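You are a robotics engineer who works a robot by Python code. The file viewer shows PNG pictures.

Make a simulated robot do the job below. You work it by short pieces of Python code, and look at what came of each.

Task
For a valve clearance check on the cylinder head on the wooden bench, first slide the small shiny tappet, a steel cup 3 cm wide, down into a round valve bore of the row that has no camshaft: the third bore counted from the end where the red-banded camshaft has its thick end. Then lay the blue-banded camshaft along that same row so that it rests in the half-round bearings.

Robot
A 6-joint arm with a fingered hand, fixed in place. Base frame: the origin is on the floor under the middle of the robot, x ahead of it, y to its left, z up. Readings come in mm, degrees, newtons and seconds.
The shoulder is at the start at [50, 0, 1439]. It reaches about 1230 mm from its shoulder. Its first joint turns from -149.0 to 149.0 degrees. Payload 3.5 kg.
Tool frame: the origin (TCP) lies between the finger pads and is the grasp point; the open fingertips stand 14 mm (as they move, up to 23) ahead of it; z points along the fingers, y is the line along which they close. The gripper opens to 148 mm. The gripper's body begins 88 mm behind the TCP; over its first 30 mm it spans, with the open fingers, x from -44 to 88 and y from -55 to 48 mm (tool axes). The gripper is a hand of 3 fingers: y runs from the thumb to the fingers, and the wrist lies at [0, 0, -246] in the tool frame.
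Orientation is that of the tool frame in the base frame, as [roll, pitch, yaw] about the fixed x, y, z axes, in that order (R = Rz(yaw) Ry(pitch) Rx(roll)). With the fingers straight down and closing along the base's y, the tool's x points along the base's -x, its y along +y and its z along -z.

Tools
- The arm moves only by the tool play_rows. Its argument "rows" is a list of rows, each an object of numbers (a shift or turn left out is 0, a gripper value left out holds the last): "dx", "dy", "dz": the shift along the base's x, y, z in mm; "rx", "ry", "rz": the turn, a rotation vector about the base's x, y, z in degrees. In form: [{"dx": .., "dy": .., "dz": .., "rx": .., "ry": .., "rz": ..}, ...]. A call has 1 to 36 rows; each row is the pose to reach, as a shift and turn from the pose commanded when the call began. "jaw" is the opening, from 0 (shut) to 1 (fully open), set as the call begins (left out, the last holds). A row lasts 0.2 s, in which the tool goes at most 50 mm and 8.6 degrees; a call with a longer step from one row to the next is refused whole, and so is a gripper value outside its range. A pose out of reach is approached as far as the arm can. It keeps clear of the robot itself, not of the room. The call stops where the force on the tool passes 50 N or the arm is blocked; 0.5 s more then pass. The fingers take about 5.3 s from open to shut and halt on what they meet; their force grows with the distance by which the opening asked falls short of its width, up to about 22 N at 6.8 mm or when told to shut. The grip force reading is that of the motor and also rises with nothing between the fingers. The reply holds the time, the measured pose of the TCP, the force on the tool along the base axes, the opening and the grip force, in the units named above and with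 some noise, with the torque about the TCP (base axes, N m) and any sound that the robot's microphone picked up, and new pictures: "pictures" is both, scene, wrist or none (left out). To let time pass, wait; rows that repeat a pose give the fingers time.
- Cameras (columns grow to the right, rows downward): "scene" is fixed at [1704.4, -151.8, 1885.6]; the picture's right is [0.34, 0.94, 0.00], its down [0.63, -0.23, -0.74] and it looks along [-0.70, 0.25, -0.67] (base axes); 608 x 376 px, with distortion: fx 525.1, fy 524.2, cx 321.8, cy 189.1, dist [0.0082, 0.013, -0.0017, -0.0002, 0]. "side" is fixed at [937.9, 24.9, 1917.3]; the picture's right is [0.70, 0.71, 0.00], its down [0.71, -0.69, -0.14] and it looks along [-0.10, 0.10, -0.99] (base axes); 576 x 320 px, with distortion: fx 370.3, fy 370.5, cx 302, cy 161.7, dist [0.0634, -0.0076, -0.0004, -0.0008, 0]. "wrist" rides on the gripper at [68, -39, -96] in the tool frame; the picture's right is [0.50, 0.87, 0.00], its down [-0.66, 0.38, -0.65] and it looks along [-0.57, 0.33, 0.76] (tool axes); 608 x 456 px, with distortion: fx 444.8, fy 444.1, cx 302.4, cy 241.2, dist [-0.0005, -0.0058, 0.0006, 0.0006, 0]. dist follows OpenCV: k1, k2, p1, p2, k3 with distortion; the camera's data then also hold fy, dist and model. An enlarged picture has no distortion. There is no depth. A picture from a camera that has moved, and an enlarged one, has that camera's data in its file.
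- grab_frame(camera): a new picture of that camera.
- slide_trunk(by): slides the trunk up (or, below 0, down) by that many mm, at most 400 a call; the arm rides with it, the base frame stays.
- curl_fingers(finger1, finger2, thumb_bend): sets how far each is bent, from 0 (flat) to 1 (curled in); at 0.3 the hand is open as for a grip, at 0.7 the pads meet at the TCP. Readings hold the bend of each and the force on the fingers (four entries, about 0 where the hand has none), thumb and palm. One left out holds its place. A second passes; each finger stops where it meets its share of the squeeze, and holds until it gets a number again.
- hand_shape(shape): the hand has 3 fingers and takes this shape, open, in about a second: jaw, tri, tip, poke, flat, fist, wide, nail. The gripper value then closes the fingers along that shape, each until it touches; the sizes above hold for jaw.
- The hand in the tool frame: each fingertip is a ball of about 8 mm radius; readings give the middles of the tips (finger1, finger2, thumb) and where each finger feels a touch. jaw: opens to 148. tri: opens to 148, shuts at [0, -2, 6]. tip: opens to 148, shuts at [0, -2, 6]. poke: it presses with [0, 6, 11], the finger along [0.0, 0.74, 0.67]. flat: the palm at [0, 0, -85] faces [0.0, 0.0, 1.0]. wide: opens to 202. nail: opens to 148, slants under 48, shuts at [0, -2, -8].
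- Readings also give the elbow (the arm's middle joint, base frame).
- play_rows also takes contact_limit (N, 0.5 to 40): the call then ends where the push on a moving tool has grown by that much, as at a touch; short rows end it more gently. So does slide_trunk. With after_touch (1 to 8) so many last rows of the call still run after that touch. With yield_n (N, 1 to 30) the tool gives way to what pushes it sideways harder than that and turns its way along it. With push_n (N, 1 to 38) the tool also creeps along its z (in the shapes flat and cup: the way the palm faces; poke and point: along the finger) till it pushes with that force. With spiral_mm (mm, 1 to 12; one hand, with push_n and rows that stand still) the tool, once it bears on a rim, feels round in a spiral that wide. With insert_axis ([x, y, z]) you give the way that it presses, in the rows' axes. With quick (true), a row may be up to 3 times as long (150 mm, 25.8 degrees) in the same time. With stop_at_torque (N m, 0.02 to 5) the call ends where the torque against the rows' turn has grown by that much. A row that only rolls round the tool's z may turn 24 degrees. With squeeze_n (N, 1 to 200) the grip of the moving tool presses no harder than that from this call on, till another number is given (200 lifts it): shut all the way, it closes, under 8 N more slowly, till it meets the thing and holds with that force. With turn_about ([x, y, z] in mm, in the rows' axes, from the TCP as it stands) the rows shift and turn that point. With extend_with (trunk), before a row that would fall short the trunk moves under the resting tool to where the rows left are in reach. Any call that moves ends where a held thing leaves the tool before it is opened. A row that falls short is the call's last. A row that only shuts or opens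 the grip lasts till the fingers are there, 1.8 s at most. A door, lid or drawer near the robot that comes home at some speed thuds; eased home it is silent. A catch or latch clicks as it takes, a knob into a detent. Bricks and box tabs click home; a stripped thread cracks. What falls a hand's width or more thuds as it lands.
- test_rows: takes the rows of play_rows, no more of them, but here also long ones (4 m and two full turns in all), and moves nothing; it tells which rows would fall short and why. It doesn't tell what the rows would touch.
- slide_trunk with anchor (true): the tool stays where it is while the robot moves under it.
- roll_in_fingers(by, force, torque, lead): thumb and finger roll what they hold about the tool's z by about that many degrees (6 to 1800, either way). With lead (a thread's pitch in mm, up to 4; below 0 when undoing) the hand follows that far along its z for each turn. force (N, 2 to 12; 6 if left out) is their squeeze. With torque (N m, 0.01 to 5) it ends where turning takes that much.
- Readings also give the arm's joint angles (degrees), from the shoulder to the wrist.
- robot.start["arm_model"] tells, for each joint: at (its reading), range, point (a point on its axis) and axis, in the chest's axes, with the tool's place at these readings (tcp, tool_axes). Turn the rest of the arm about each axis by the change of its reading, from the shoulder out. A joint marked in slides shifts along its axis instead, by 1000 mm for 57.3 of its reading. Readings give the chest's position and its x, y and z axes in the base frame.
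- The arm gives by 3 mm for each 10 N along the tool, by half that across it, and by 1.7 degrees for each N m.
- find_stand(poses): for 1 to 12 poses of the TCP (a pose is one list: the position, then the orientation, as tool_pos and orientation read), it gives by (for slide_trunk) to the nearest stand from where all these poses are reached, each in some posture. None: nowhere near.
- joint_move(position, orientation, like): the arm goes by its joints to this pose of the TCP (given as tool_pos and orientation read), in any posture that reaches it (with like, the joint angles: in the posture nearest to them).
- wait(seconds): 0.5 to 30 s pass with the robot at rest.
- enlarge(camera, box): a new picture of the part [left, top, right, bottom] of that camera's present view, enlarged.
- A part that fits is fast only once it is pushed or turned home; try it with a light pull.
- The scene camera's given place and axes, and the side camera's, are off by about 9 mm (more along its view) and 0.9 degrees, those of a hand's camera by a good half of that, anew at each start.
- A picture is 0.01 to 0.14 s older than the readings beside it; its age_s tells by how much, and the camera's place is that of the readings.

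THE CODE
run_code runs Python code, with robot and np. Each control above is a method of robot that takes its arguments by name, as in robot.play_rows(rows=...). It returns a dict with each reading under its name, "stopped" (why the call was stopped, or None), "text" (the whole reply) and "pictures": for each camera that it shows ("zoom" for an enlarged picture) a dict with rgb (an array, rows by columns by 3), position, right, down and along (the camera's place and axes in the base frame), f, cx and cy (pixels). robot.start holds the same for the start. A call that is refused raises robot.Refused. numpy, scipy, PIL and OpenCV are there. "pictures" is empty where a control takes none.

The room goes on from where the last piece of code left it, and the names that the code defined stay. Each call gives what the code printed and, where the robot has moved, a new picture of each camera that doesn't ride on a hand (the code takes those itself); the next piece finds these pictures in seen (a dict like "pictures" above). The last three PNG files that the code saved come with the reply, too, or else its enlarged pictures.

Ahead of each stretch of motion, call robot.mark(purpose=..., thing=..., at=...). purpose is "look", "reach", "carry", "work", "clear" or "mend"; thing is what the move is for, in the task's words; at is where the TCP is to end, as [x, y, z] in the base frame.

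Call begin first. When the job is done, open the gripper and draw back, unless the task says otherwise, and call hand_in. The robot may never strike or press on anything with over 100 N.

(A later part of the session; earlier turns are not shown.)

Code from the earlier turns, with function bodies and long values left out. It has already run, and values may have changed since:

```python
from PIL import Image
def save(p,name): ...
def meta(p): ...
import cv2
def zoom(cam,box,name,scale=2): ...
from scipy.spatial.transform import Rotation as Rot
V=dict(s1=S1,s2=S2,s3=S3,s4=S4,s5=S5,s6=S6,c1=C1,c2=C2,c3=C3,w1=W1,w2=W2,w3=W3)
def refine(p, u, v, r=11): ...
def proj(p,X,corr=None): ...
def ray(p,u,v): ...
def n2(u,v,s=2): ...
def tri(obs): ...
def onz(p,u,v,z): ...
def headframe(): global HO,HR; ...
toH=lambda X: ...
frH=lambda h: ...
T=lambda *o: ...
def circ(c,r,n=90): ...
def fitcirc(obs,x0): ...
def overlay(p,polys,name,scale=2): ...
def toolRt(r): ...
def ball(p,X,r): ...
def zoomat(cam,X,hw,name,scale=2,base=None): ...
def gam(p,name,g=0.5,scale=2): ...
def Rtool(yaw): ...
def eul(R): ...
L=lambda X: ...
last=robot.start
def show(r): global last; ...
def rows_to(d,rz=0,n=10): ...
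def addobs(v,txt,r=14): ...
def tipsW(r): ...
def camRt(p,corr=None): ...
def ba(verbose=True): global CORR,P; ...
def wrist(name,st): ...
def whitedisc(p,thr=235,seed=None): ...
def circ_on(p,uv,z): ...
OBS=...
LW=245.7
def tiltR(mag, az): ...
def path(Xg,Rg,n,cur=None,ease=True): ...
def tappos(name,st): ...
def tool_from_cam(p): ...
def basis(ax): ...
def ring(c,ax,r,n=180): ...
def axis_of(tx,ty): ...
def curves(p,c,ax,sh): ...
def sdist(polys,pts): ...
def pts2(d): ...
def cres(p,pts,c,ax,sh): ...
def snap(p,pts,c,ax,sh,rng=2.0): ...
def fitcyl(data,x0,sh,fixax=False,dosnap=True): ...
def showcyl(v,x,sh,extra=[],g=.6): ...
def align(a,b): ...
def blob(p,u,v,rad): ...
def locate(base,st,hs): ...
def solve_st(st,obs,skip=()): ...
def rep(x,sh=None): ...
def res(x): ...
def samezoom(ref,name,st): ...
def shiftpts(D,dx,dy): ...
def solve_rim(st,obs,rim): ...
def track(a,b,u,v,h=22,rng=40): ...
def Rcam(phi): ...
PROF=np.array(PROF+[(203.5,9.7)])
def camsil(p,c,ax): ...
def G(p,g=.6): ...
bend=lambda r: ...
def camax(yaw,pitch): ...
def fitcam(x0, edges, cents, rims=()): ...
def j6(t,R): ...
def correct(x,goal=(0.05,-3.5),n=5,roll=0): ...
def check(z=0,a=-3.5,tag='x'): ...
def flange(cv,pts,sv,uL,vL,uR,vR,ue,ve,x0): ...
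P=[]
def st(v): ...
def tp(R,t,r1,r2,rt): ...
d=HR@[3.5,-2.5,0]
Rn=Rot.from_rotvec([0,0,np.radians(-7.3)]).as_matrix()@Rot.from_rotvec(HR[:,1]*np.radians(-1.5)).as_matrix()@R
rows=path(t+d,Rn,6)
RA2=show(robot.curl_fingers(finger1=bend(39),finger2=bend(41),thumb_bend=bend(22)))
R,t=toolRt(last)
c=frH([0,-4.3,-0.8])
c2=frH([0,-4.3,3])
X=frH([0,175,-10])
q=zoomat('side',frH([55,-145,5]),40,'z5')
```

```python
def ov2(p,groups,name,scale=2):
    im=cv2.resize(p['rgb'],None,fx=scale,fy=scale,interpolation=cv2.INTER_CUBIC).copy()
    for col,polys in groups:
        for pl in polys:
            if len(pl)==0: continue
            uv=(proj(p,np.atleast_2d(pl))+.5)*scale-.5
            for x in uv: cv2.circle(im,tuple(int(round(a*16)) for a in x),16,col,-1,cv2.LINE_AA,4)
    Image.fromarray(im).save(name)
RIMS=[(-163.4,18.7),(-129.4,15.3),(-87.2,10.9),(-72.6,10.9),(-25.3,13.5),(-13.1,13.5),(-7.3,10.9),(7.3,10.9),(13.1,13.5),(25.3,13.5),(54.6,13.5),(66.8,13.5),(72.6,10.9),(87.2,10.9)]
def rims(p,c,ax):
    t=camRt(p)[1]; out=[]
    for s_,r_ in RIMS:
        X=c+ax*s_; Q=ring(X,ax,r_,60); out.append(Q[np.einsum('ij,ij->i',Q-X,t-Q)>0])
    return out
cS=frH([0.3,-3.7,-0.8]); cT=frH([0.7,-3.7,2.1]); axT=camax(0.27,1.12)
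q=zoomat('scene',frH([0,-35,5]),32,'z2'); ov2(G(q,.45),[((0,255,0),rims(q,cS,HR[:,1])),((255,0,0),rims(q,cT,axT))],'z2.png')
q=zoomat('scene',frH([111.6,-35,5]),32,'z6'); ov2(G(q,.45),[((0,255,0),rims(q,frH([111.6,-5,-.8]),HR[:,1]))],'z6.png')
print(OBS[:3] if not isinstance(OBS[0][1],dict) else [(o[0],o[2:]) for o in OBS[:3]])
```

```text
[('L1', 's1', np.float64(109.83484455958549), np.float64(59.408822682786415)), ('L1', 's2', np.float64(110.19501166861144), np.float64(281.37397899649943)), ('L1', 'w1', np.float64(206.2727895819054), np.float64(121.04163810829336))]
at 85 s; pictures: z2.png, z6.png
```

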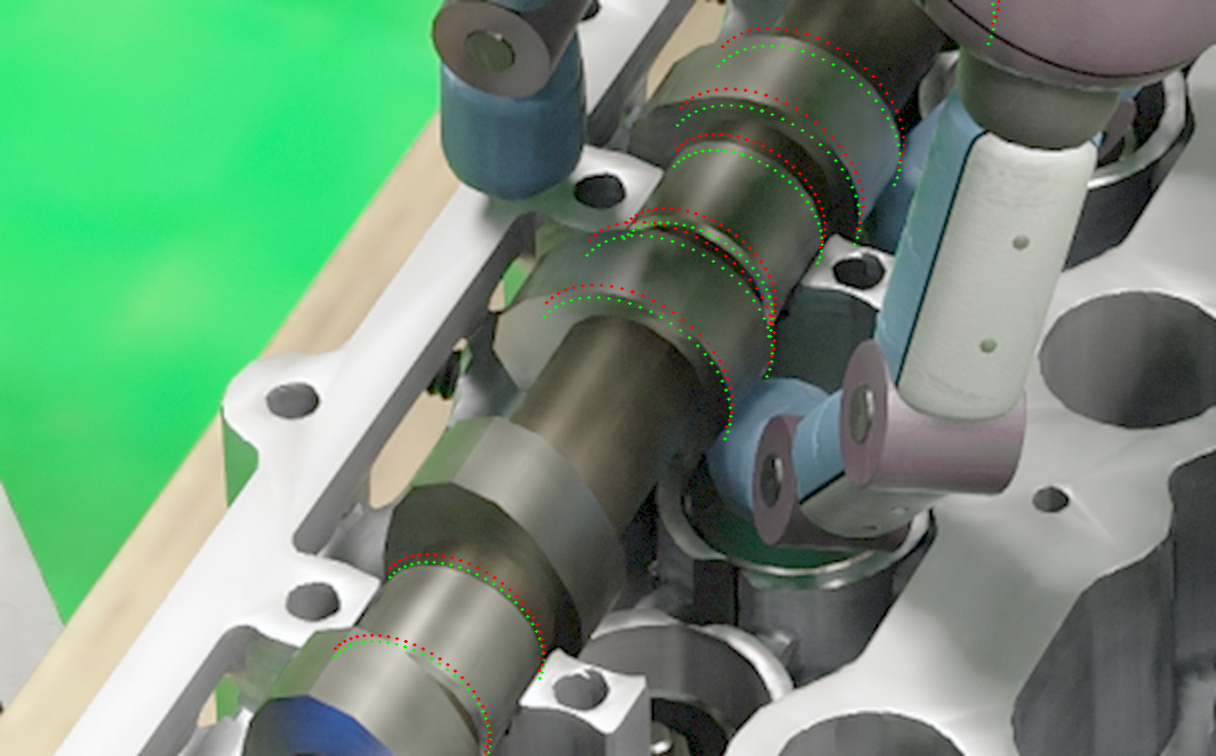

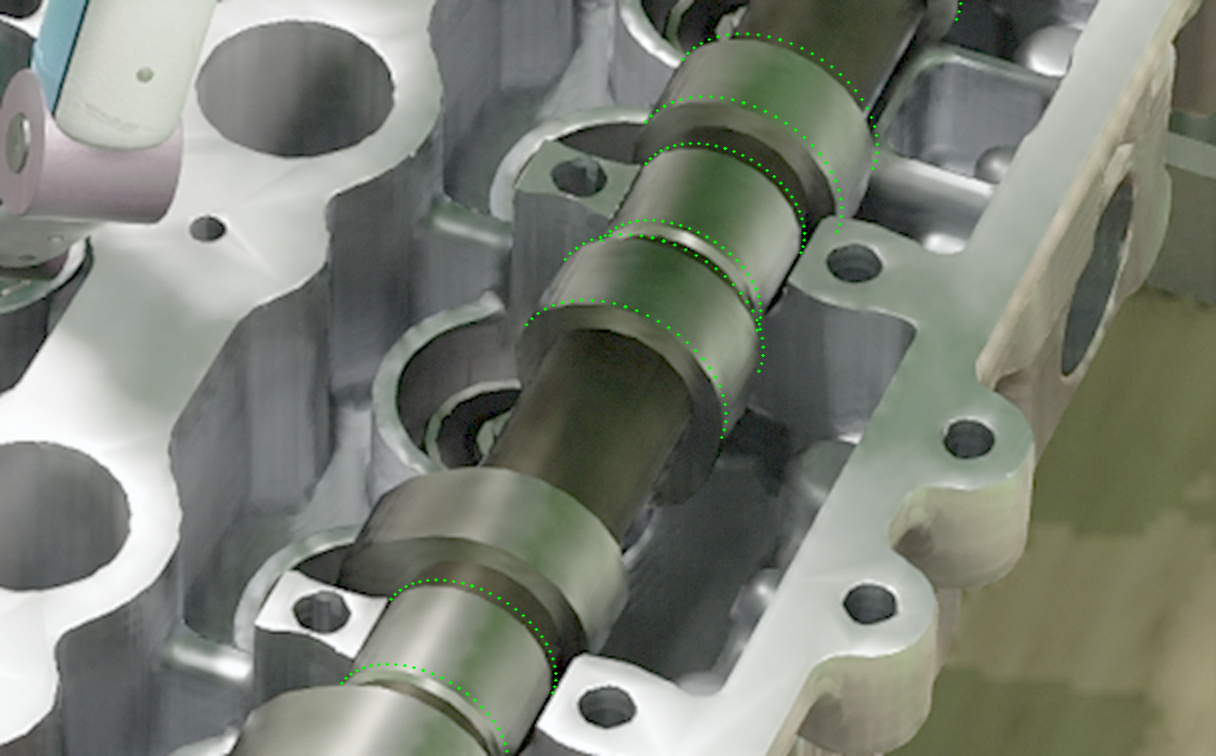

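```python
for dz in (2,4,7,12,25):
    d=HR[:,0]*4
    print(dz,robot.test_rows(rows=[dict(dx=float(d[0]),dy=float(d[1]),dz=dz)])['text'])
import json
print(json.dumps(robot.start['arm_model'],default=lambda x:np.round(x,2).tolist()))
q=zoomat('side',frH([5,10,10]),30,'z5'); gam(q,'z5.png',.6)
q=robot.enlarge(camera='wrist',box=[200,100,480,310])['pictures']['zoom']; q['cam']='wrist'; V['z1']=q; gam(q,'z1.png',.5)
```

```text
2 every row is in reach
fingertips at the last pose, as now bent (base frame): [[861.0, 181.0, 1029.0], [895.0, 147.0, 1027.0], [848.0, 133.0, 1048.0]]
4 would fall short: row 1 (row 1: the arm can't take that pose from this posture; short by 5.0 mm and 0.0 degrees; no clear posture reaches the last pose from here; it does with the tool turned by [-8.0, -10.0, 7.0] degrees about the base axes; with extend_with the robot looks for a place from which the rows are in reach)
fingertips at the last pose, as now bent (base frame): [[861.0, 181.0, 1031.0], [895.0, 147.0, 1029.0], [848.0, 133.0, 1050.0]]
7 would fall short: row 1 (row 1: the arm can't take that pose from this posture; short by 8.0 mm and 0.0 degrees; no clear posture reaches the last pose from here; with extend_with the robot looks for a place from which the rows are in reach)
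fingertips at the last pose, as now bent (base frame): [[861.0, 181.0, 1034.0], [895.0, 147.0, 1032.0], [848.0, 133.0, 1053.0]]
12 would fall short: row 1 (row 1: the arm can't take that pose from this posture; short by 13.0 mm and 0.0 degrees; no clear posture reaches the last pose from here; with extend_with the robot looks for a place from which the rows are in reach)
fingertips at the last pose, as now bent (base frame): [[861.0, 181.0, 1039.0], [895.0, 147.0, 1037.0], [848.0, 133.0, 1058.0]]
25 would fall short: row 1 (row 1: the arm can't take that pose from this posture; short by 26.0 mm and 0.0 degrees; no clear posture reaches the last pose from here; it does with the tool turned by [-17.0, -21.0, 13.0] degrees about the base axes; with extend_with the robot looks for a place from which the rows are in reach)
fingertips at the last pose, as now bent (base frame): [[861.0, 181.0, 1052.0], [895.0, 147.0, 1050.0], [848.0, 133.0, 1071.0]]
{"at": [-16.59, 0.0, 5.21, 5.21, -0.01, -90.0, -73.4], "range": [[-147.0, 147.0], [0.0, 0.0], [0.0, 16.0], [0.0, 16.0], [-164.0, 164.0], [-115.0, 115.0], [-172.0, 172.0]], "point": [[50.0, -0.1, -109.9], [50.1, -0.1, 0.1], [443.8, 117.2, 0.1], [550.1, 148.9, 0.1], [550.1, 148.9, 0.1], [645.9, 177.4, 0.1], [645.9, 177.4, -64.9]], "axis": [[0.0, 0.0001, -1.0], [0.0, 0.0, 0.0], [0.9584, 0.2856, 0.0], [0.9584, 0.2856, 0.0], [0.9584, 0.2856, 0.0], [0.2856, -0.9584, 0.0], [0.0, 0.0, -1.0]], "slides": [false, false, true, true, false, false, false], "tcp": [645.9, 177.4, -245.6], "tool_axes": [[-1.0, 0.0001, 0.0], [0.0001, 1.0, 0.0], [0.0, 0.0, -1.0]]}
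at 85 s; pictures: scene, side, z5.png, z1.png
```

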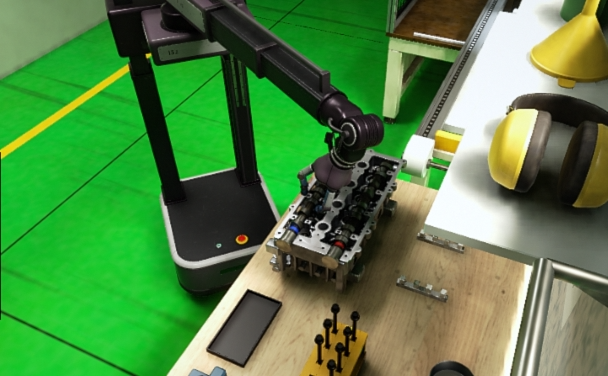

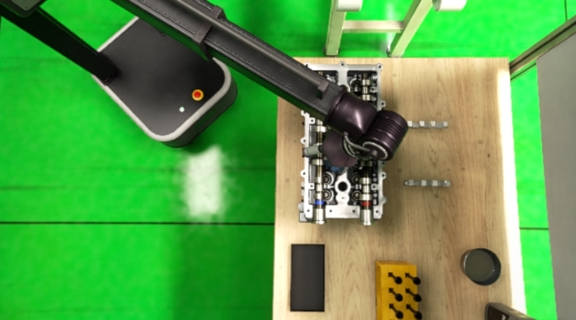

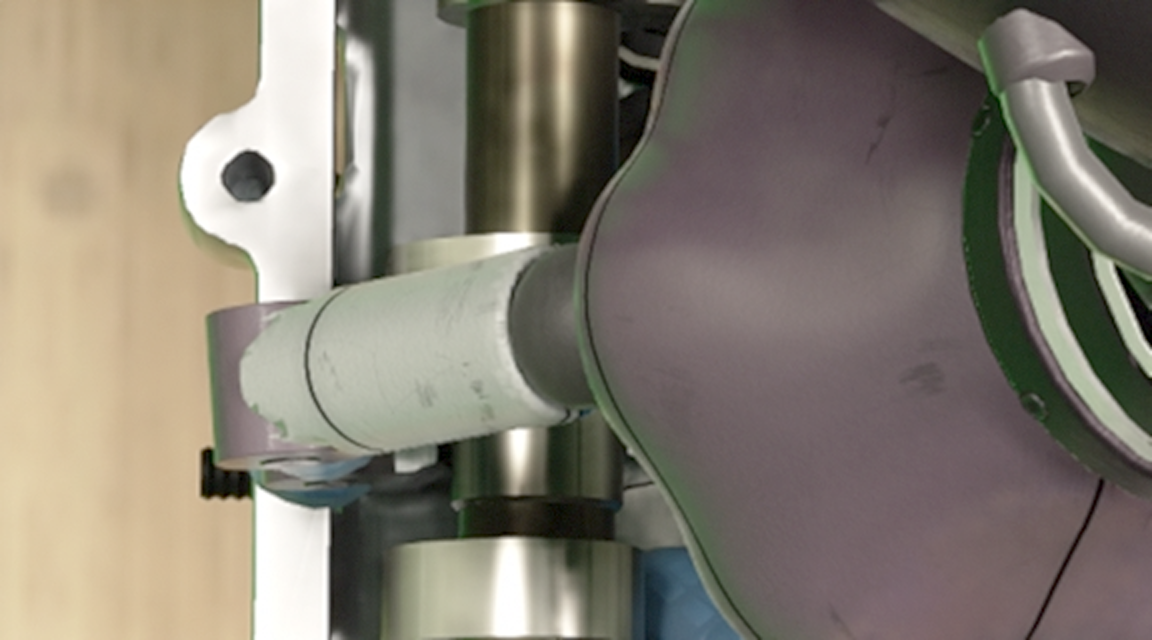

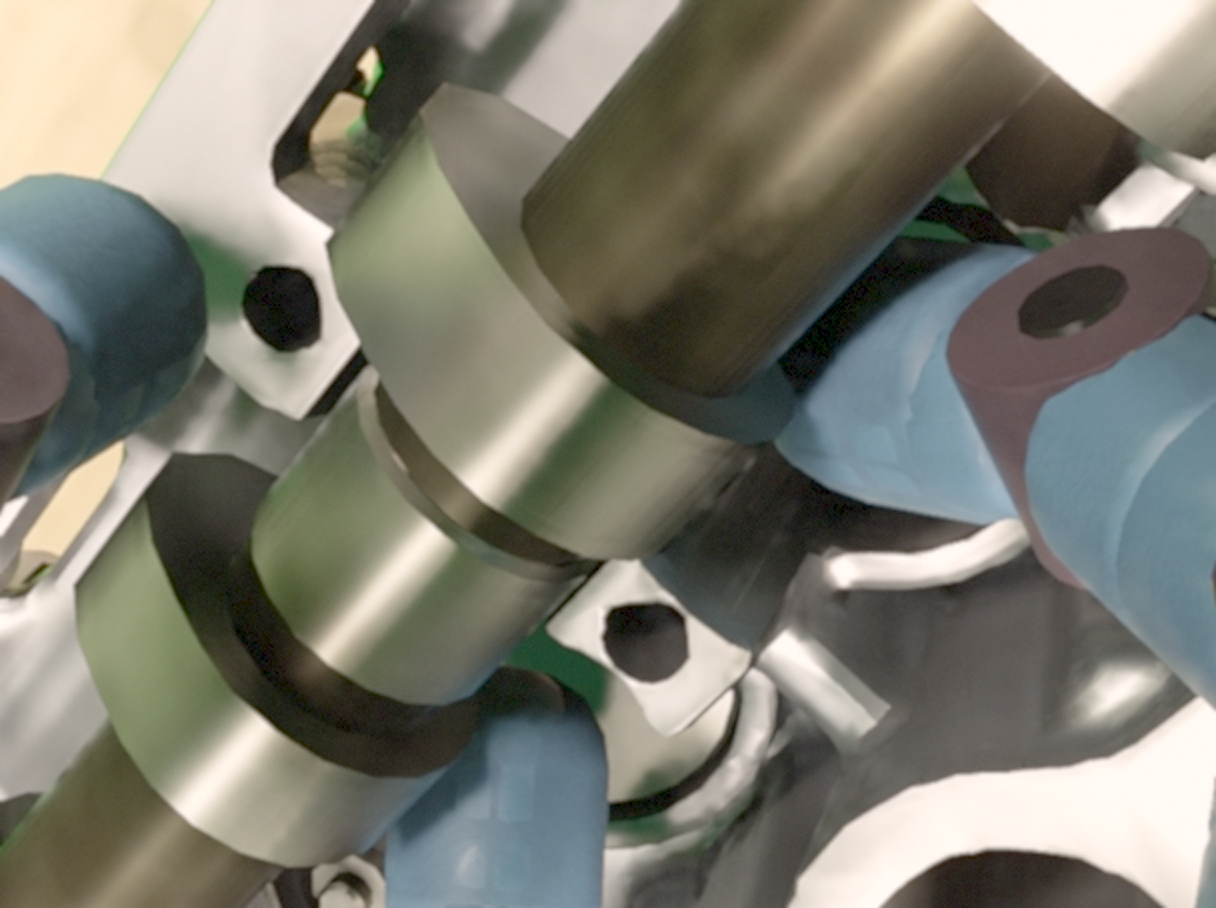

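```python
q=V['z1']; R,t=toolRt(last)
print(R.T@(np.array(q['position'])-t), R.T@np.array(q['along']))
q['st']='N3'
x=fitcam([0,-3.7,1,0,0],[('z1',532,187,9.4),('z1',678,3,9.4),('z1',790,345,9.4),('z1',950,180,9.4),('z1',1040,82,9.4),('z1',264,503,10.9),('z1',348,388,10.9),('z1',472,697,10.9),('z1',545,617,10.9),('wn3',400,615,9.4),('wn3',447,545,9.4),('wn3',470,660,9.4),('wn3',515,605,9.4)],[],rims=[('z1',600,372,25.3,13.5),('z1',730,440,25.3,13.5),('z1',480,498,13.1,13.5),('z1',620,558,13.1,13.5),('z1',380,772,-13.1,13.5),('z1',290,865,-25.3,13.5)])
c=frH(x[:3]); ax=camax(*x[3:])
Rc,tc=camRt(q); q0=dict(q); q0.pop('st'); Rc0,tc0=camRt(q0)
for tpos in tipsW(last):
    p_=tc+Rc@Rc0.T@(tpos-tc0); d=p_-c; s_=d@ax; d=d-ax*s_; print(np.round(HR.T@d,1),round(s_,1),round(np.linalg.norm(d),1))
for nm,(u,v) in dict(outer=(281,308),inner=(646,641)).items(): print(nm,np.round(toH(onz(q,*n2(u,v),HO[2])),1))
for nm,(u,v) in dict(inner3=(1156,52),inner1=(455,733),outer1=(324,614)).items(): print(nm,np.round(toH(onz(V['wn3'],*n2(u,v),HO[2])),1))
for nm,(vw,u,v) in dict(o1=('sn3a',511,891-640),i1=('sn3a',639,893-640),o3=('sn3b',507,433)).items(): print(nm,np.round(toH(onz(V[vw],*n2(u,v),HO[2])),1))
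```

```text
[ 67.08 -38.86 -96.29] [-0.57  0.33  0.76]
J2 b,a,z yaw pitch [ 2.09 -1.34  0.68 -0.42  3.11] sd [0.21 1.77 2.24 0.3  1.66] res [ 0.09  0.05  0.15  0.19  0.13 -0.03  0.08 -0.06 -0.15 -0.69 -0.18 -0.28 -0.65 -0.08  0.06  0.07 -0.12 -0.22  0.3 ]
[ 16.6   0.7 -10.8] 25.5 19.9
[ 15.7   0.7 -10.2] -22.7 18.7
[-26.5  -0.7  10.1] 1.4 28.4
outer [-16.7   2.9   0. ]
inner [19.1  3.2  0. ]
inner3 [19.  82.5  0. ]
inner1 [ 19.3 -76.4   0. ]
outer1 [-17.1 -77.    0. ]
o1 [-18. -80.   0.]
i1 [ 17.9 -80.2   0. ]
o3 [-17.9  79.5   0. ]
at 85 s; pictures: none, as the robot has not moved
```

```python
R,t=toolRt(last); d=HR@[4.2,0,0]
Rn=Rot.from_rotvec(HR[:,1]*np.radians(1.6)).as_matrix()@R
rows=path(t+d,Rn,3); tr=robot.test_rows(rows=rows)['text']; print(tr,rows[-1],j6(t+d,Rn))
assert tr.startswith('every')
robot.mark(purpose='clear',thing='blue-banded camshaft',at=[float(x) for x in t+d+[0,0,38]])
RA4=show(robot.play_rows(rows=rows)); st(RA4)
if np.linalg.norm(RA4['force'])<15:
    RA5=show(robot.slide_trunk(by=35,contact_limit=12)); st(RA5)
check(z=-0.8,a=-3.7,tag='n4')
```

```text
every row is in reach
fingertips at the last pose, as now bent (base frame): [[861.0, 181.0, 1029.0], [895.0, 147.0, 1027.0], [848.0, 133.0, 1050.0]] {'dx': 2.972794878753348, 'dy': 2.966899157177096, 'dz': 3.104456024779095, 'rx': -1.1302472979722267, 'ry': 1.132493287144116, 'rz': 6.313786772741749e-16} -113.70601423266265
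time: 86.0
tool_pos: [859.6, 148.5, 1042.7]
orientation: [-153.5, -2.2, 139.5]
force: [-0.9, -1.1, 1.3]
ft_torque: [0.01, -0.05, -0.08]
grip_width: 42.6
grasp_force: 0.8
shape: fingers
bend: [0.52, 0.51, 0.62]
finger forces: [0.1, 1.9, 0.1, 0.0, 0.1, 0.1]
fingertips: [[33.2, 23.0, 6.6], [-38.5, 19.8, 6.7], [0.1, -23.0, 7.1]]
touch: [-, [-49.5, 36.1, -12.9], -]
joint angles: [-14.3, 0.0, 13.6, 13.6, -14.4, -112.6, -38.6]
elbow: [838.9, 202.8, 1261.3]
joints allow a turn about the tool's z of: [210.0, -130.0]
trunk travel left (down, up): [-776.0, 194.0]
chest position: [0.3, 0.7, 1262.1]
chest axes: [[1.0, -0.0001, 0.0001], [0.0001, 1.0, 0.0001], [-0.0001, -0.0001, 1.0]]
stopped in row 2: the held thing left the tool; the commanded pose is now the measured one
[-1.1 -2.8  8.6] F [-1.4 -0.1  1.3] T [-0.03 -0.04 -0.08] 
 [[ 13.8  32.3  -6.3]
 [ 16.6 -39.4  -7.7]
 [-24.8  -4.8  12.5]]
time: 88.7
tool_pos: [860.5, 148.7, 1075.8]
orientation: [-153.5, -2.2, 139.6]
force: [-0.7, 0.7, 0.4]
ft_torque: [0.02, -0.01, -0.03]
grip_width: 40.1
grasp_force: 0.2
shape: fingers
bend: [0.53, 0.52, 0.63]
finger forces: [0.0, 0.0, 0.0, 0.0, 0.0, 0.1]
fingertips: [[33.9, 20.2, 6.1], [-34.4, 21.7, 5.6], [0.4, -23.3, 6.7]]
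joint angles: [-14.4, 0.0, 13.6, 13.6, -14.5, -112.6, -38.6]
elbow: [837.9, 203.2, 1296.2]
trunk travel left (down, up): [-811.0, 159.0]
chest position: [-0.7, -0.5, 1294.2]
chest axes: [[1.0, -0.0001, 0.0], [0.0001, 1.0, -0.0001], [0.0, 0.0001, 1.0]]
[-0.3 -3.3 41.7] F [-0.   1.   0.4] T [ 0.01 -0.02 -0.03] 
 [[ 12.2  32.2  28.5]
 [ 19.3 -35.7  25.7]
 [-24.1  -5.   46.1]]
at 89 s; pictures: scene, side, wn4.png, cn4.png, sn4.png
```

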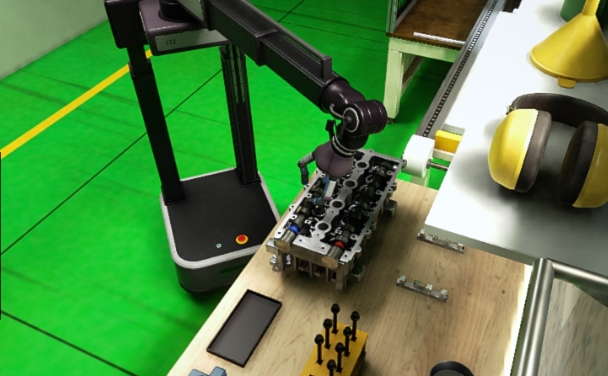

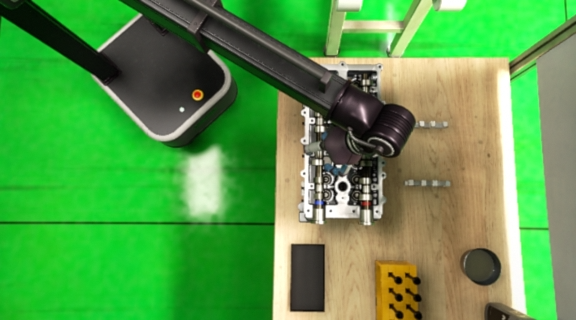

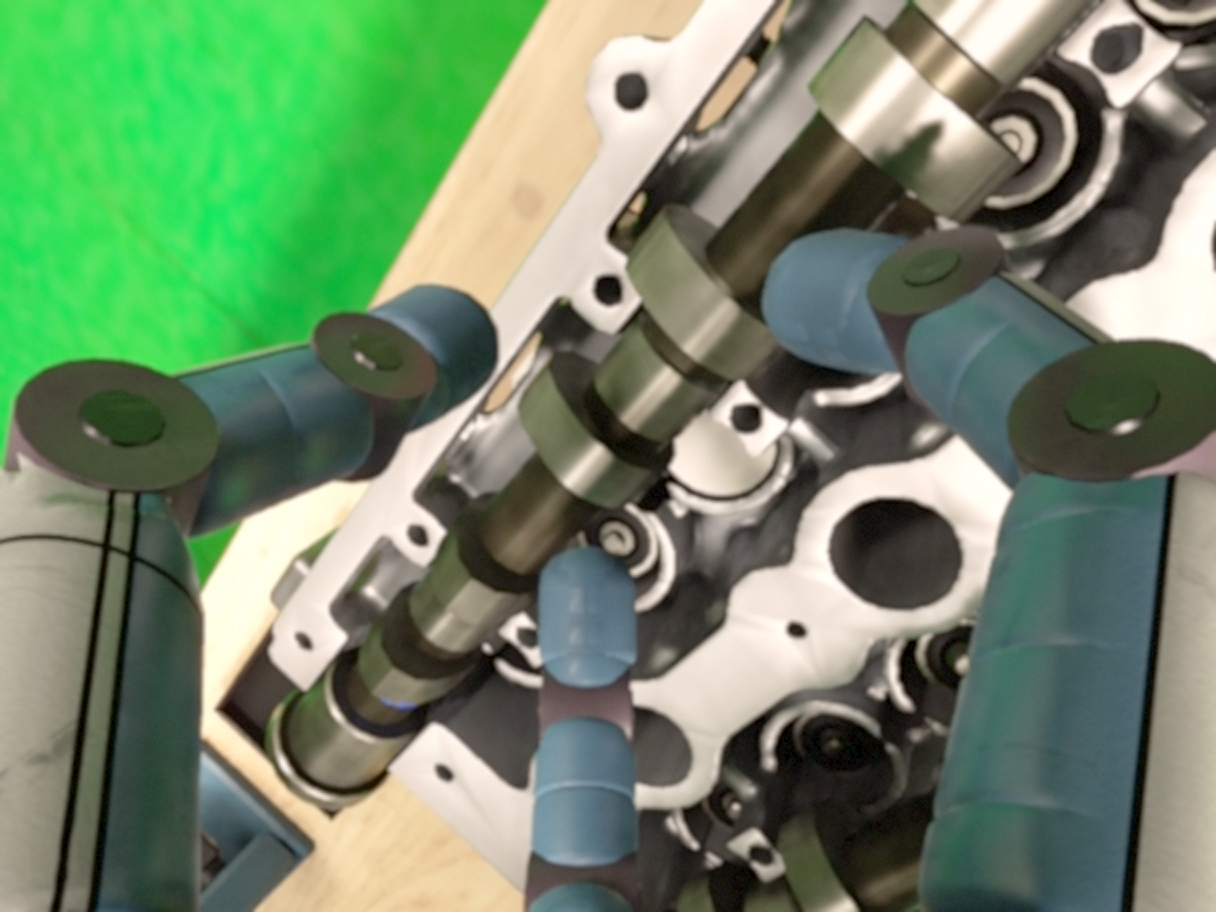

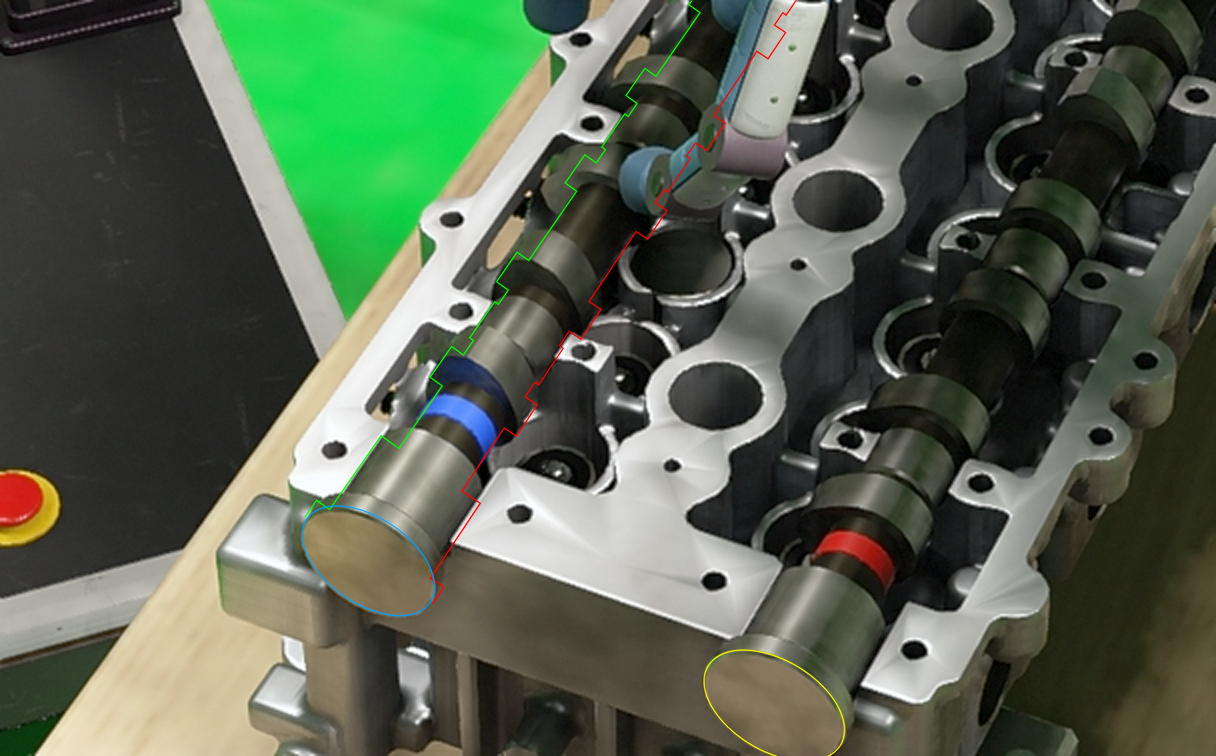

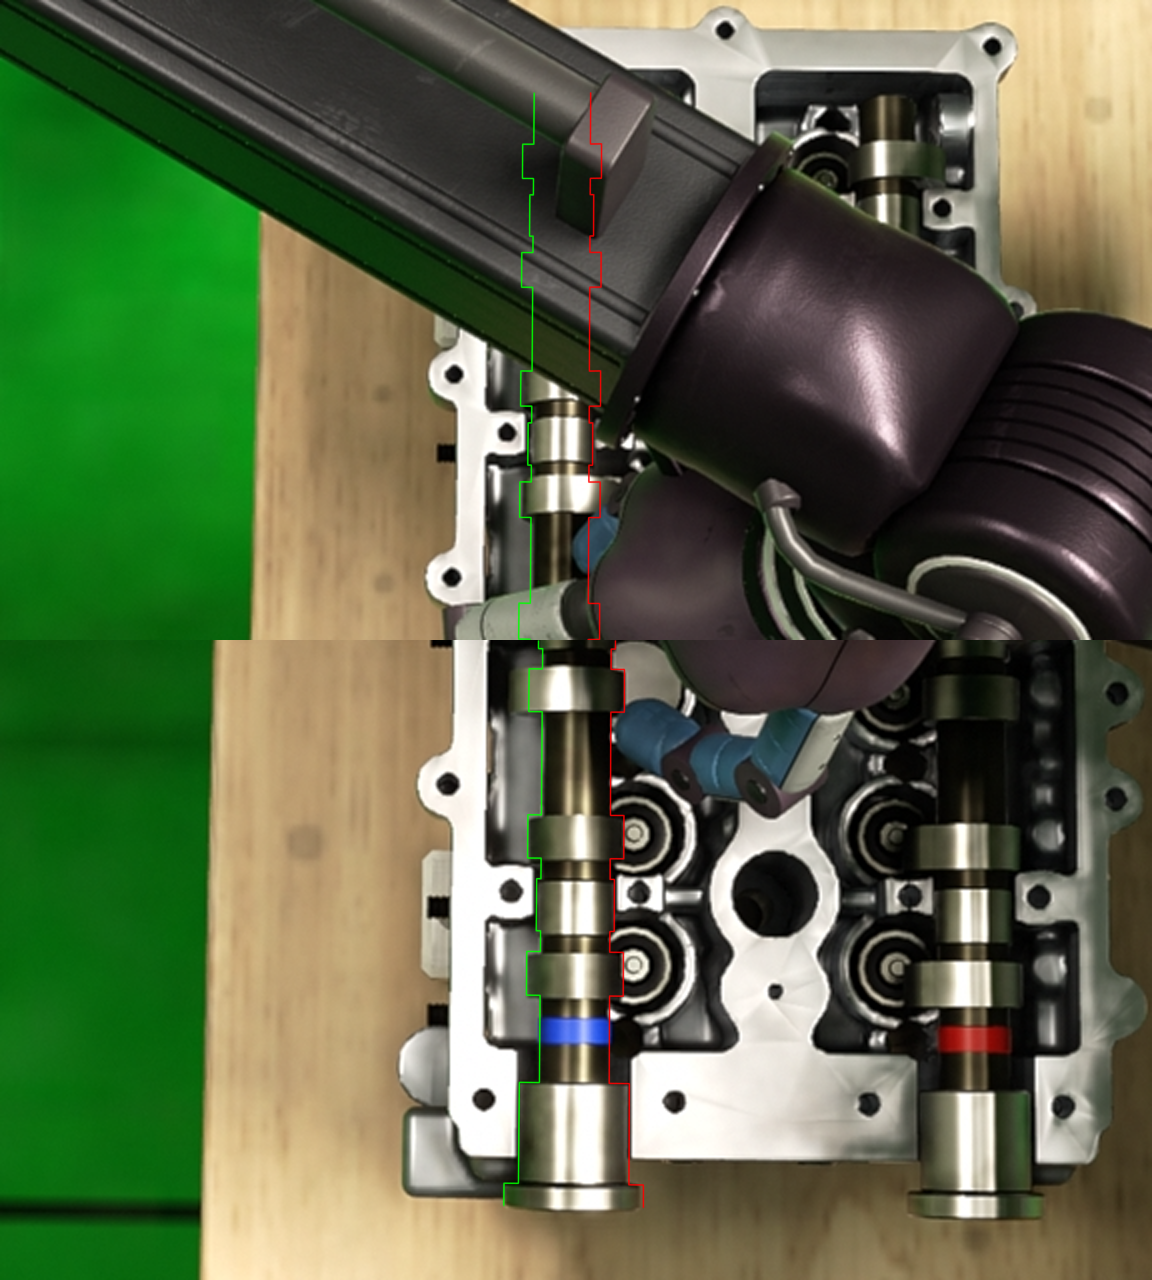

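```python
cS=frH([0.,-4.1,-0.8]); cT=frH([0.5,-4.1,2.1]); axT=camax(0.27,1.12)
q=zoomat('scene',frH([0,-35,5]),32,'z7'); ov2(G(q,.45),[((0,255,0),rims(q,cS,HR[:,1])),((255,0,0),rims(q,cT,axT))],'z7.png')
for u,v in [(760,95),(700,140),(600,295),(440,560),(480,420),(500,330),(313,600),(293,400)]:
    print((u,v),track(V['z2'],V['z7'],*n2(u,v),h=14,rng=10))
q=zoomat('side',frH([0,70,5]),24,'z8'); ov2(G(q,.8),[((0,255,0),rims(q,cS,HR[:,1])),((255,0,0),rims(q,cT,axT))],'z8.png')
q=robot.enlarge(camera='wrist',box=[400,0,608,156])['pictures']['zoom']; q['cam']='wrist'; q['st']='N4'; V['z9']=q; gam(q,'z9.png',.6)
```

```text
(760, 95) (array([-3.44,  2.31]), 0.96)
(700, 140) (array([-0.44,  2.94]), 0.98)
(600, 295) (array([-3.31,  1.69]), 0.92)
(440, 560) (array([-1.69,  1.19]), 1.0)
(480, 420) (array([-0.44,  1.31]), 0.93)
(500, 330) (array([-1.44, -0.56]), 0.9)
(313, 600) (array([0.06, 0.06]), 0.99)
(293, 400) (array([ 0.06, -0.06]), 1.0)
at 89 s; pictures: z7.png, z8.png, z9.png
```

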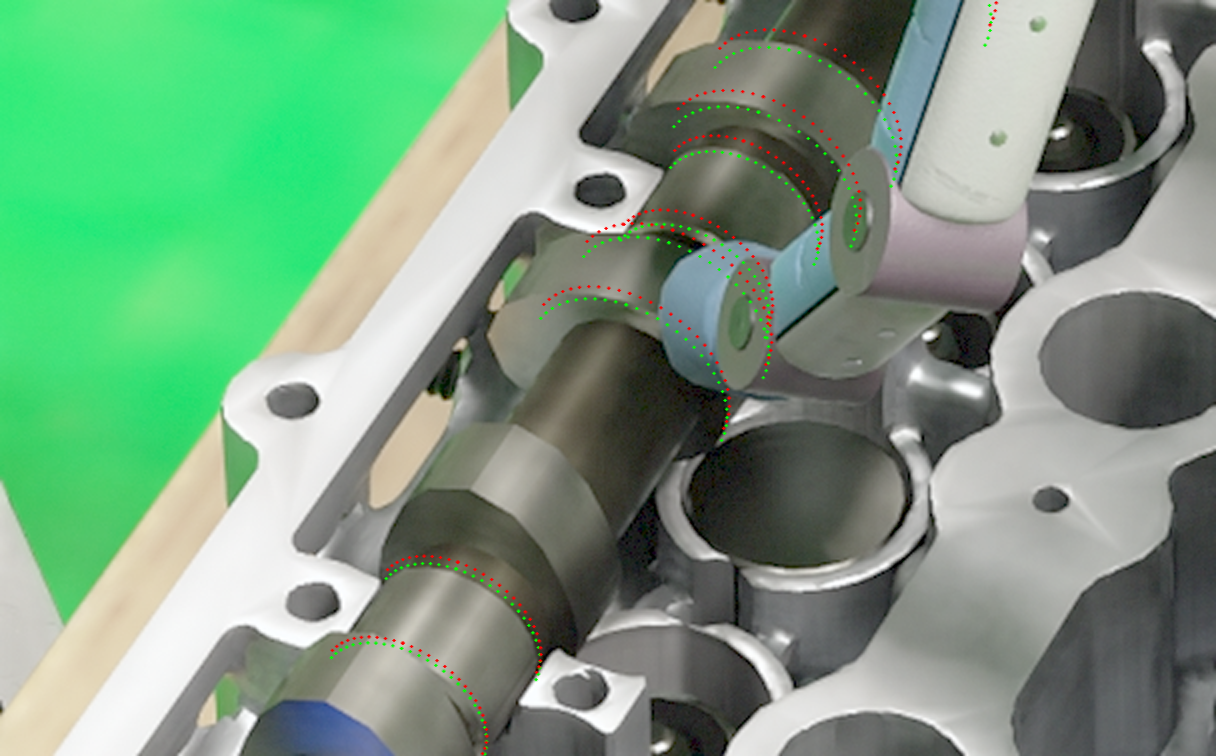

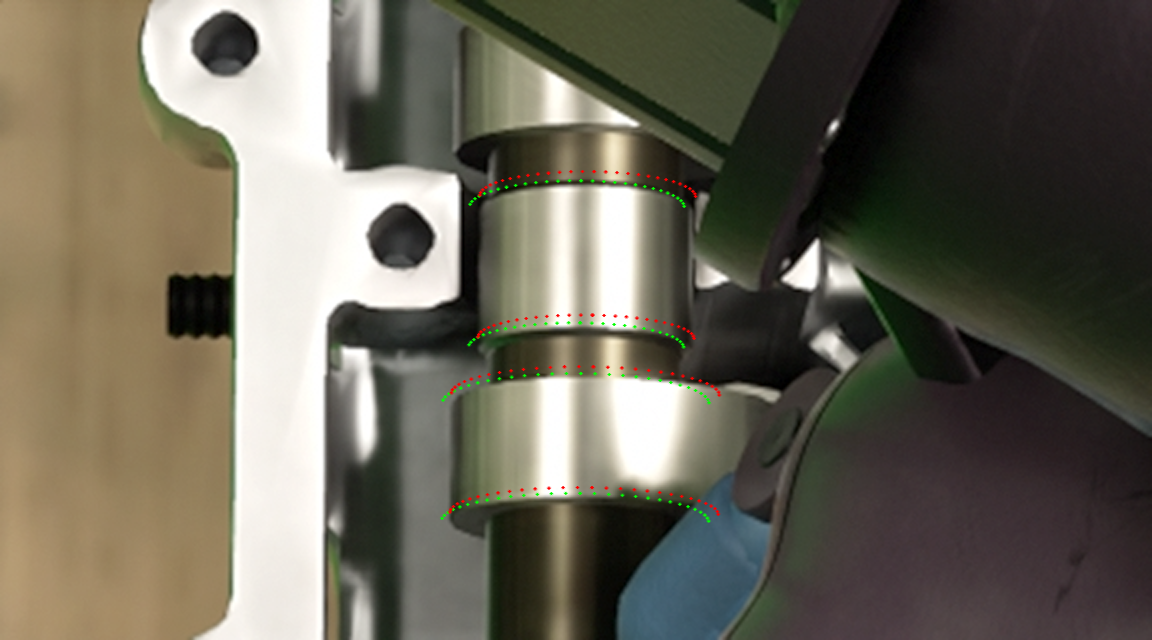

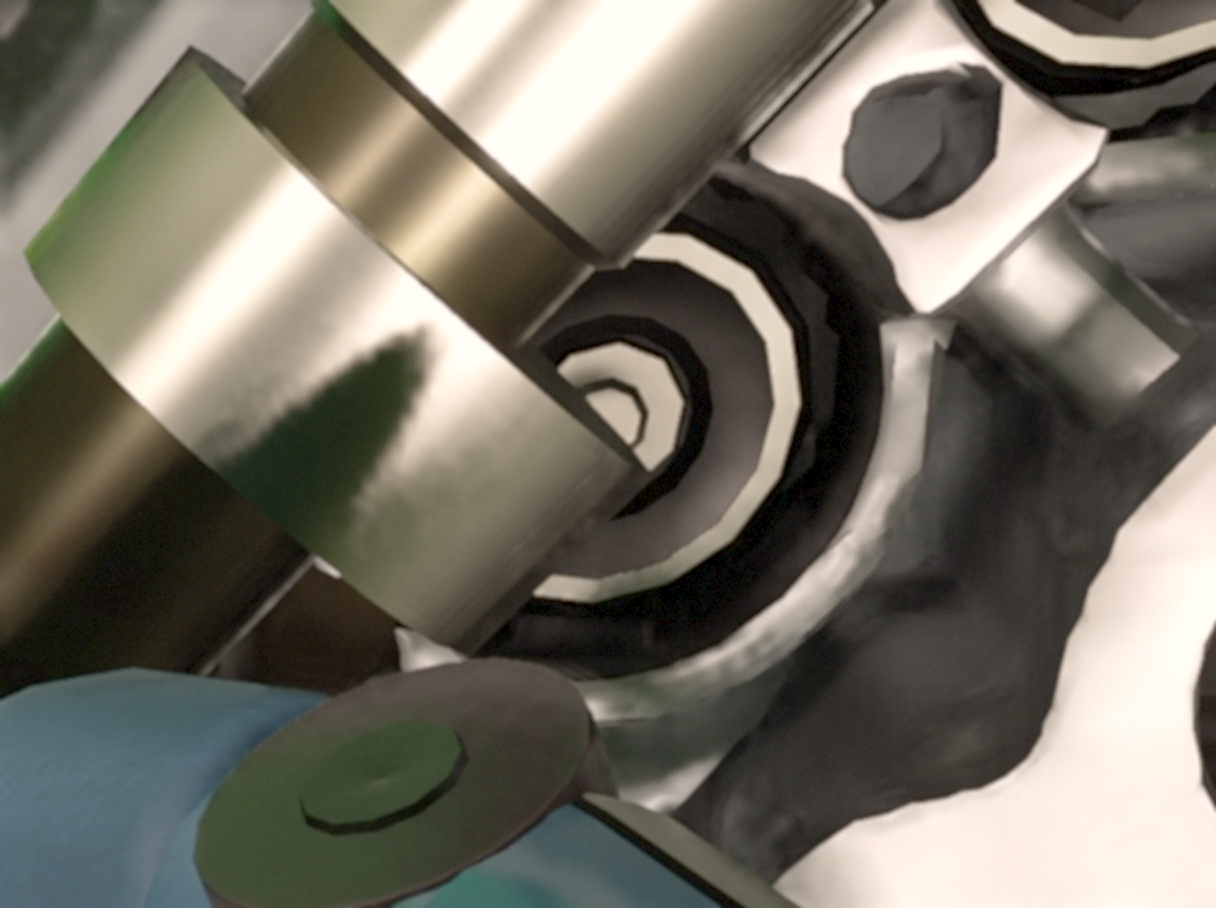

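```python
from scipy.ndimage import map_coordinates, gaussian_filter1d
def prof(q,b,z,a0,a1,db=2.5):
    A=np.arange(a0,a1,0.05); g=q['rgb'].astype(float).mean(2); out=0
    for k in np.linspace(-db,db,7):
        X=np.array([frH([b+k,a,z]) for a in (a0,a1)]); Xs=X[0]+np.outer((A-a0)/(a1-a0),X[1]-X[0]); uv=proj(q,Xs)
        out=out+map_coordinates(g,[uv[:,1],uv[:,0]],order=1,mode='nearest')/7
    return A,out
def edge(q,b,z,a,w=2.5):
    A,p=prof(q,b,z,a-w-2,a+w+2); d=np.abs(gaussian_filter1d(p,6,order=1)); m=np.abs(A-a)<w; i=np.argmax(d*m); return A[i],d[i]*20
FEAT=[(-163.4,18.7),(-129.4,15.3),(-87.2,10.9),(-72.6,10.9),(-25.3,13.5),(54.6,13.5),(72.6,10.9),(87.2,10.9),(152.5,10.9),(167.1,10.9),(201,9.4)]
def axial(b,a0,feat=FEAT):
    for s_,r_ in feat:
        q=zoomat('side',frH([b,s_+a0,10]),20,'tmp'); e,m=edge(q,b,r_-0.8,s_+a0); print(s_,round(e-s_,2),round(m),end=' | ')
    print()
axial(0,-4.4,FEAT[:8]); axial(111.6,-5.2,FEAT[:5]+FEAT[8:])
# wrist picture: shift it onto the bolt holes, then fit together with side and scene edges
W=V['wn4']; P_={'i3':frH([17.9,79.5,0]),'o2':frH([-17.9,0,0]),'i2':frH([17.9,0,0]),'o1':frH([-18,-80,0])}
P=P_
ob=[('i3',V['z9'],*n2(922,139),0),('o2',W,*n2(608,290),0),('i2',W,*n2(746,418),0),('o1',W,*n2(417,535),0)]
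solve_st('N4',ob)
x=fitcam([0.5,-4.4,0,0,0],[('z9',5,384,9.4),('z9',58,318,9.4),('z9',250,84,9.4),('z9',308,14,9.4),('z9',530,334,9.4),('z9',590,274,9.4),('z9',305,558,9.4),('z9',635,254,10.9),('z9',660,229,10.9),('z9',40,228,13.5),('z9',180,58,13.5),('z8',479,270,10.9),('z8',693,270,10.9),('z8',487,560,9.4),('z8',452,450,13.5),('sn4a',519,500,15.3),('sn4a',626,500,15.3)],[],rims=[('z7',760,41,25.3,13.5),('z7',780,111,13.1,13.5),('z7',730,146,7.3,10.9),('z7',440,565,-72.6,10.9),('z9',480,160,72.6,10.9),('z8',585,186,87.2,10.9),('cn4',350,509,-163.4,18.6),('cn4',400,617,-163.4,18.6)])
import os; os.remove('tmp.png')
gam(V['z7'],'z7.png',.5)
```

```text
-163.4 -4.0 198 | -129.4 -4.45 228 | -87.2 -5.15 239 | -72.6 -5.3 214 | -25.3 -5.05 101 | 54.6 -4.5 129 | 72.6 -4.65 198 | 87.2 -4.65 187 | 
-163.4 -4.7 127 | -129.4 -5.3 124 | -87.2 -6.1 145 | -72.6 -6.1 133 | -25.3 -6.45 101 | 152.5 -4.85 15 | 167.1 -6.55 79 | 201 -5.35 24 | 
N4 [ 0.57  0.44 -0.13 -0.11 -0.04 -0.09] sd [0.45 0.54 0.14 0.17 0.13 0.12] {'i3': [-0.02, 0.02], 'o2': [-0.03, -0.09], 'i2': [0.06, 0.03], 'o1': [-0.0, 0.02]}
J2 b,a,z yaw pitch [ 0.51 -5.51  1.75  0.31  0.53] sd [0.11 0.21 0.31 0.07 0.13] res [-0.03  0.    0.05  0.05  0.13  0.16 -0.04 -0.06 -0.05 -0.12 -0.16 -0.03 -0.15  0.27 -0.15 -0.44 -0.52  0.24 -0.36 -0.1   0.26  0.15 -0.06 -0.25
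 -0.14]
at 89 s; pictures: z7.png
```

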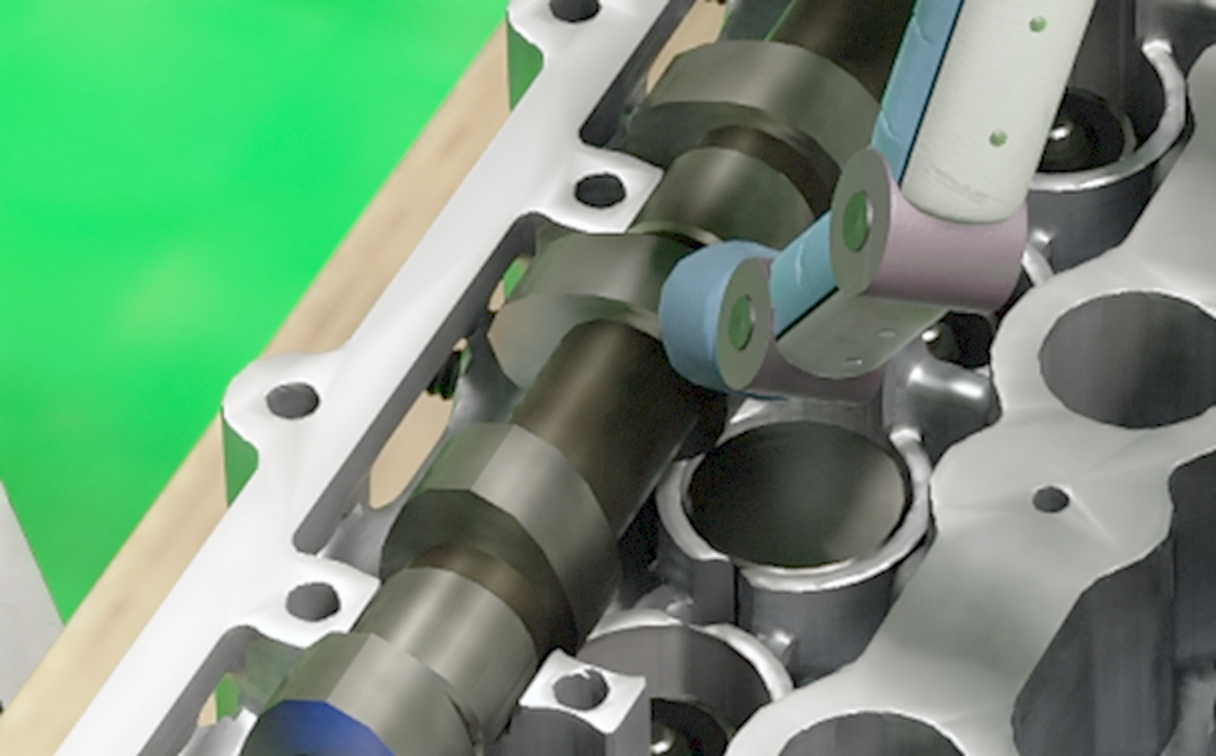

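```python
from scipy.interpolate import CubicSpline, PchipInterpolator
R,t=toolRt(last)
Rf=Rot.from_rotvec(HR[:,0]*np.radians(12)).as_matrix()@Rot.from_rotvec([0,0,np.radians(-30)]).as_matrix()@Rcam(0)
print('tool z in H',HR.T@Rf[:,2])
TP=np.array([[34.6,20,6],[-34.6,20,6],[0,-40,6]])
p0=toH(t+R@TP[1])
wp=np.array([p0[:2],[25,-90],[29,-145],[28.5,-170],[20,-182],[2,-183]])
u=np.r_[0,np.cumsum(np.linalg.norm(np.diff(wp,axis=0),axis=1))]; sp=CubicSpline(u/u[-1],wp,bc_type='natural')
rv=Rot.from_matrix(Rf@R.T).as_rotvec(); n=16; rowsF=[]
def clear(p):
    b,a,z=p; s_=np.arange(-163.4,201,.5); rr=np.interp(s_,PROF[:,0]+np.arange(len(PROF))*1e-6,PROF[:,1]); rr=np.where((rr>13)&(rr<14),16.5,rr)
    rad=np.hypot(b,z+.8); return np.min(np.hypot(np.maximum(rad-rr,0),a-(s_-4.4)))-8, np.hypot(max(z,0),max(-154-a,0))-8
for k in range(1,n+1):
    s=k/n; s=s*s*(3-2*s); Rk=Rot.from_rotvec(rv*s).as_matrix()@R
    X=frH([*sp(s),0])-Rk@TP[1]; X[2]=t[2]+LW*(Rk[2,2]-R[2,2]); d=X-t; g=np.degrees(rv*s)
    rowsF.append(dict(dx=float(d[0]),dy=float(d[1]),dz=float(d[2]),rx=float(g[0]),ry=float(g[1]),rz=float(g[2])))
    tips=[toH(X+Rk@v) for v in TP]; print(k,np.round(tips).tolist(),[np.round(clear(p)).tolist() for p in tips],round(j6(X,Rk),1))
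XF=X
print(robot.test_rows(rows=rowsF)['text'])
```

```text
tool z in H [-0.    0.21 -0.98]
1 [[13.0, 31.0, 28.0], [18.0, -38.0, 26.0], [-38.0, -8.0, 54.0]] [[11.0, 20.0], [10.0, 18.0], [43.0, 46.0]] -112.5
2 [[15.0, 26.0, 27.0], [19.0, -43.0, 25.0], [-37.0, -13.0, 52.0]] [[8.0, 19.0], [12.0, 17.0], [40.0, 44.0]] -112.1
3 [[18.0, 18.0, 26.0], [20.0, -51.0, 23.0], [-35.0, -19.0, 49.0]] [[8.0, 18.0], [9.0, 15.0], [37.0, 41.0]] -111.5
4 [[23.0, 7.0, 24.0], [22.0, -62.0, 21.0], [-33.0, -27.0, 46.0]] [[9.0, 16.0], [6.0, 13.0], [33.0, 38.0]] -110.8
5 [[28.0, -5.0, 22.0], [23.0, -74.0, 18.0], [-30.0, -37.0, 42.0]] [[15.0, 14.0], [6.0, 10.0], [29.0, 34.0]] -109.8
6 [[33.0, -20.0, 20.0], [25.0, -88.0, 16.0], [-27.0, -49.0, 38.0]] [[14.0, 12.0], [8.0, 8.0], [25.0, 30.0]] -108.7
7 [[38.0, -36.0, 18.0], [26.0, -103.0, 14.0], [-25.0, -61.0, 34.0]] [[19.0, 10.0], [5.0, 6.0], [18.0, 26.0]] -107.5
8 [[43.0, -52.0, 17.0], [27.0, -119.0, 12.0], [-22.0, -74.0, 31.0]] [[23.0, 9.0], [8.0, 4.0], [14.0, 23.0]] -106.2
9 [[48.0, -69.0, 17.0], [28.0, -135.0, 10.0], [-18.0, -86.0, 28.0]] [[26.0, 9.0], [7.0, 2.0], [13.0, 20.0]] -104.8
10 [[53.0, -85.0, 17.0], [30.0, -150.0, 9.0], [-15.0, -99.0, 25.0]] [[33.0, 9.0], [8.0, 1.0], [5.0, 17.0]] -103.4
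11 [[56.0, -101.0, 17.0], [30.0, -164.0, 8.0], [-12.0, -111.0, 23.0]] [[34.0, 9.0], [4.0, 5.0], [2.0, 15.0]] -102.1
12 [[55.0, -114.0, 17.0], [26.0, -176.0, 7.0], [-14.0, -121.0, 21.0]] [[34.0, 9.0], [3.0, 15.0], [7.0, 13.0]] -100.9
13 [[49.0, -122.0, 18.0], [18.0, -183.0, 7.0], [-20.0, -126.0, 20.0]] [[30.0, 10.0], [7.0, 22.0], [8.0, 12.0]] -99.9
14 [[43.0, -124.0, 19.0], [10.0, -184.0, 7.0], [-26.0, -126.0, 20.0]] [[25.0, 11.0], [8.0, 23.0], [12.0, 12.0]] -99.1
15 [[38.0, -124.0, 19.0], [4.0, -183.0, 7.0], [-31.0, -125.0, 19.0]] [[21.0, 11.0], [7.0, 22.0], [15.0, 11.0]] -98.5
16 [[37.0, -124.0, 19.0], [2.0, -183.0, 7.0], [-33.0, -124.0, 19.0]] [[20.0, 11.0], [7.0, 22.0], [17.0, 11.0]] -98.3
every row is in reach
fingertips at the last pose, as now bent (base frame): [[973.0, 89.0, 1055.0], [991.0, 24.0, 1042.0], [940.0, 45.0, 1053.0]]
at 89 s; pictures: scene, side
```

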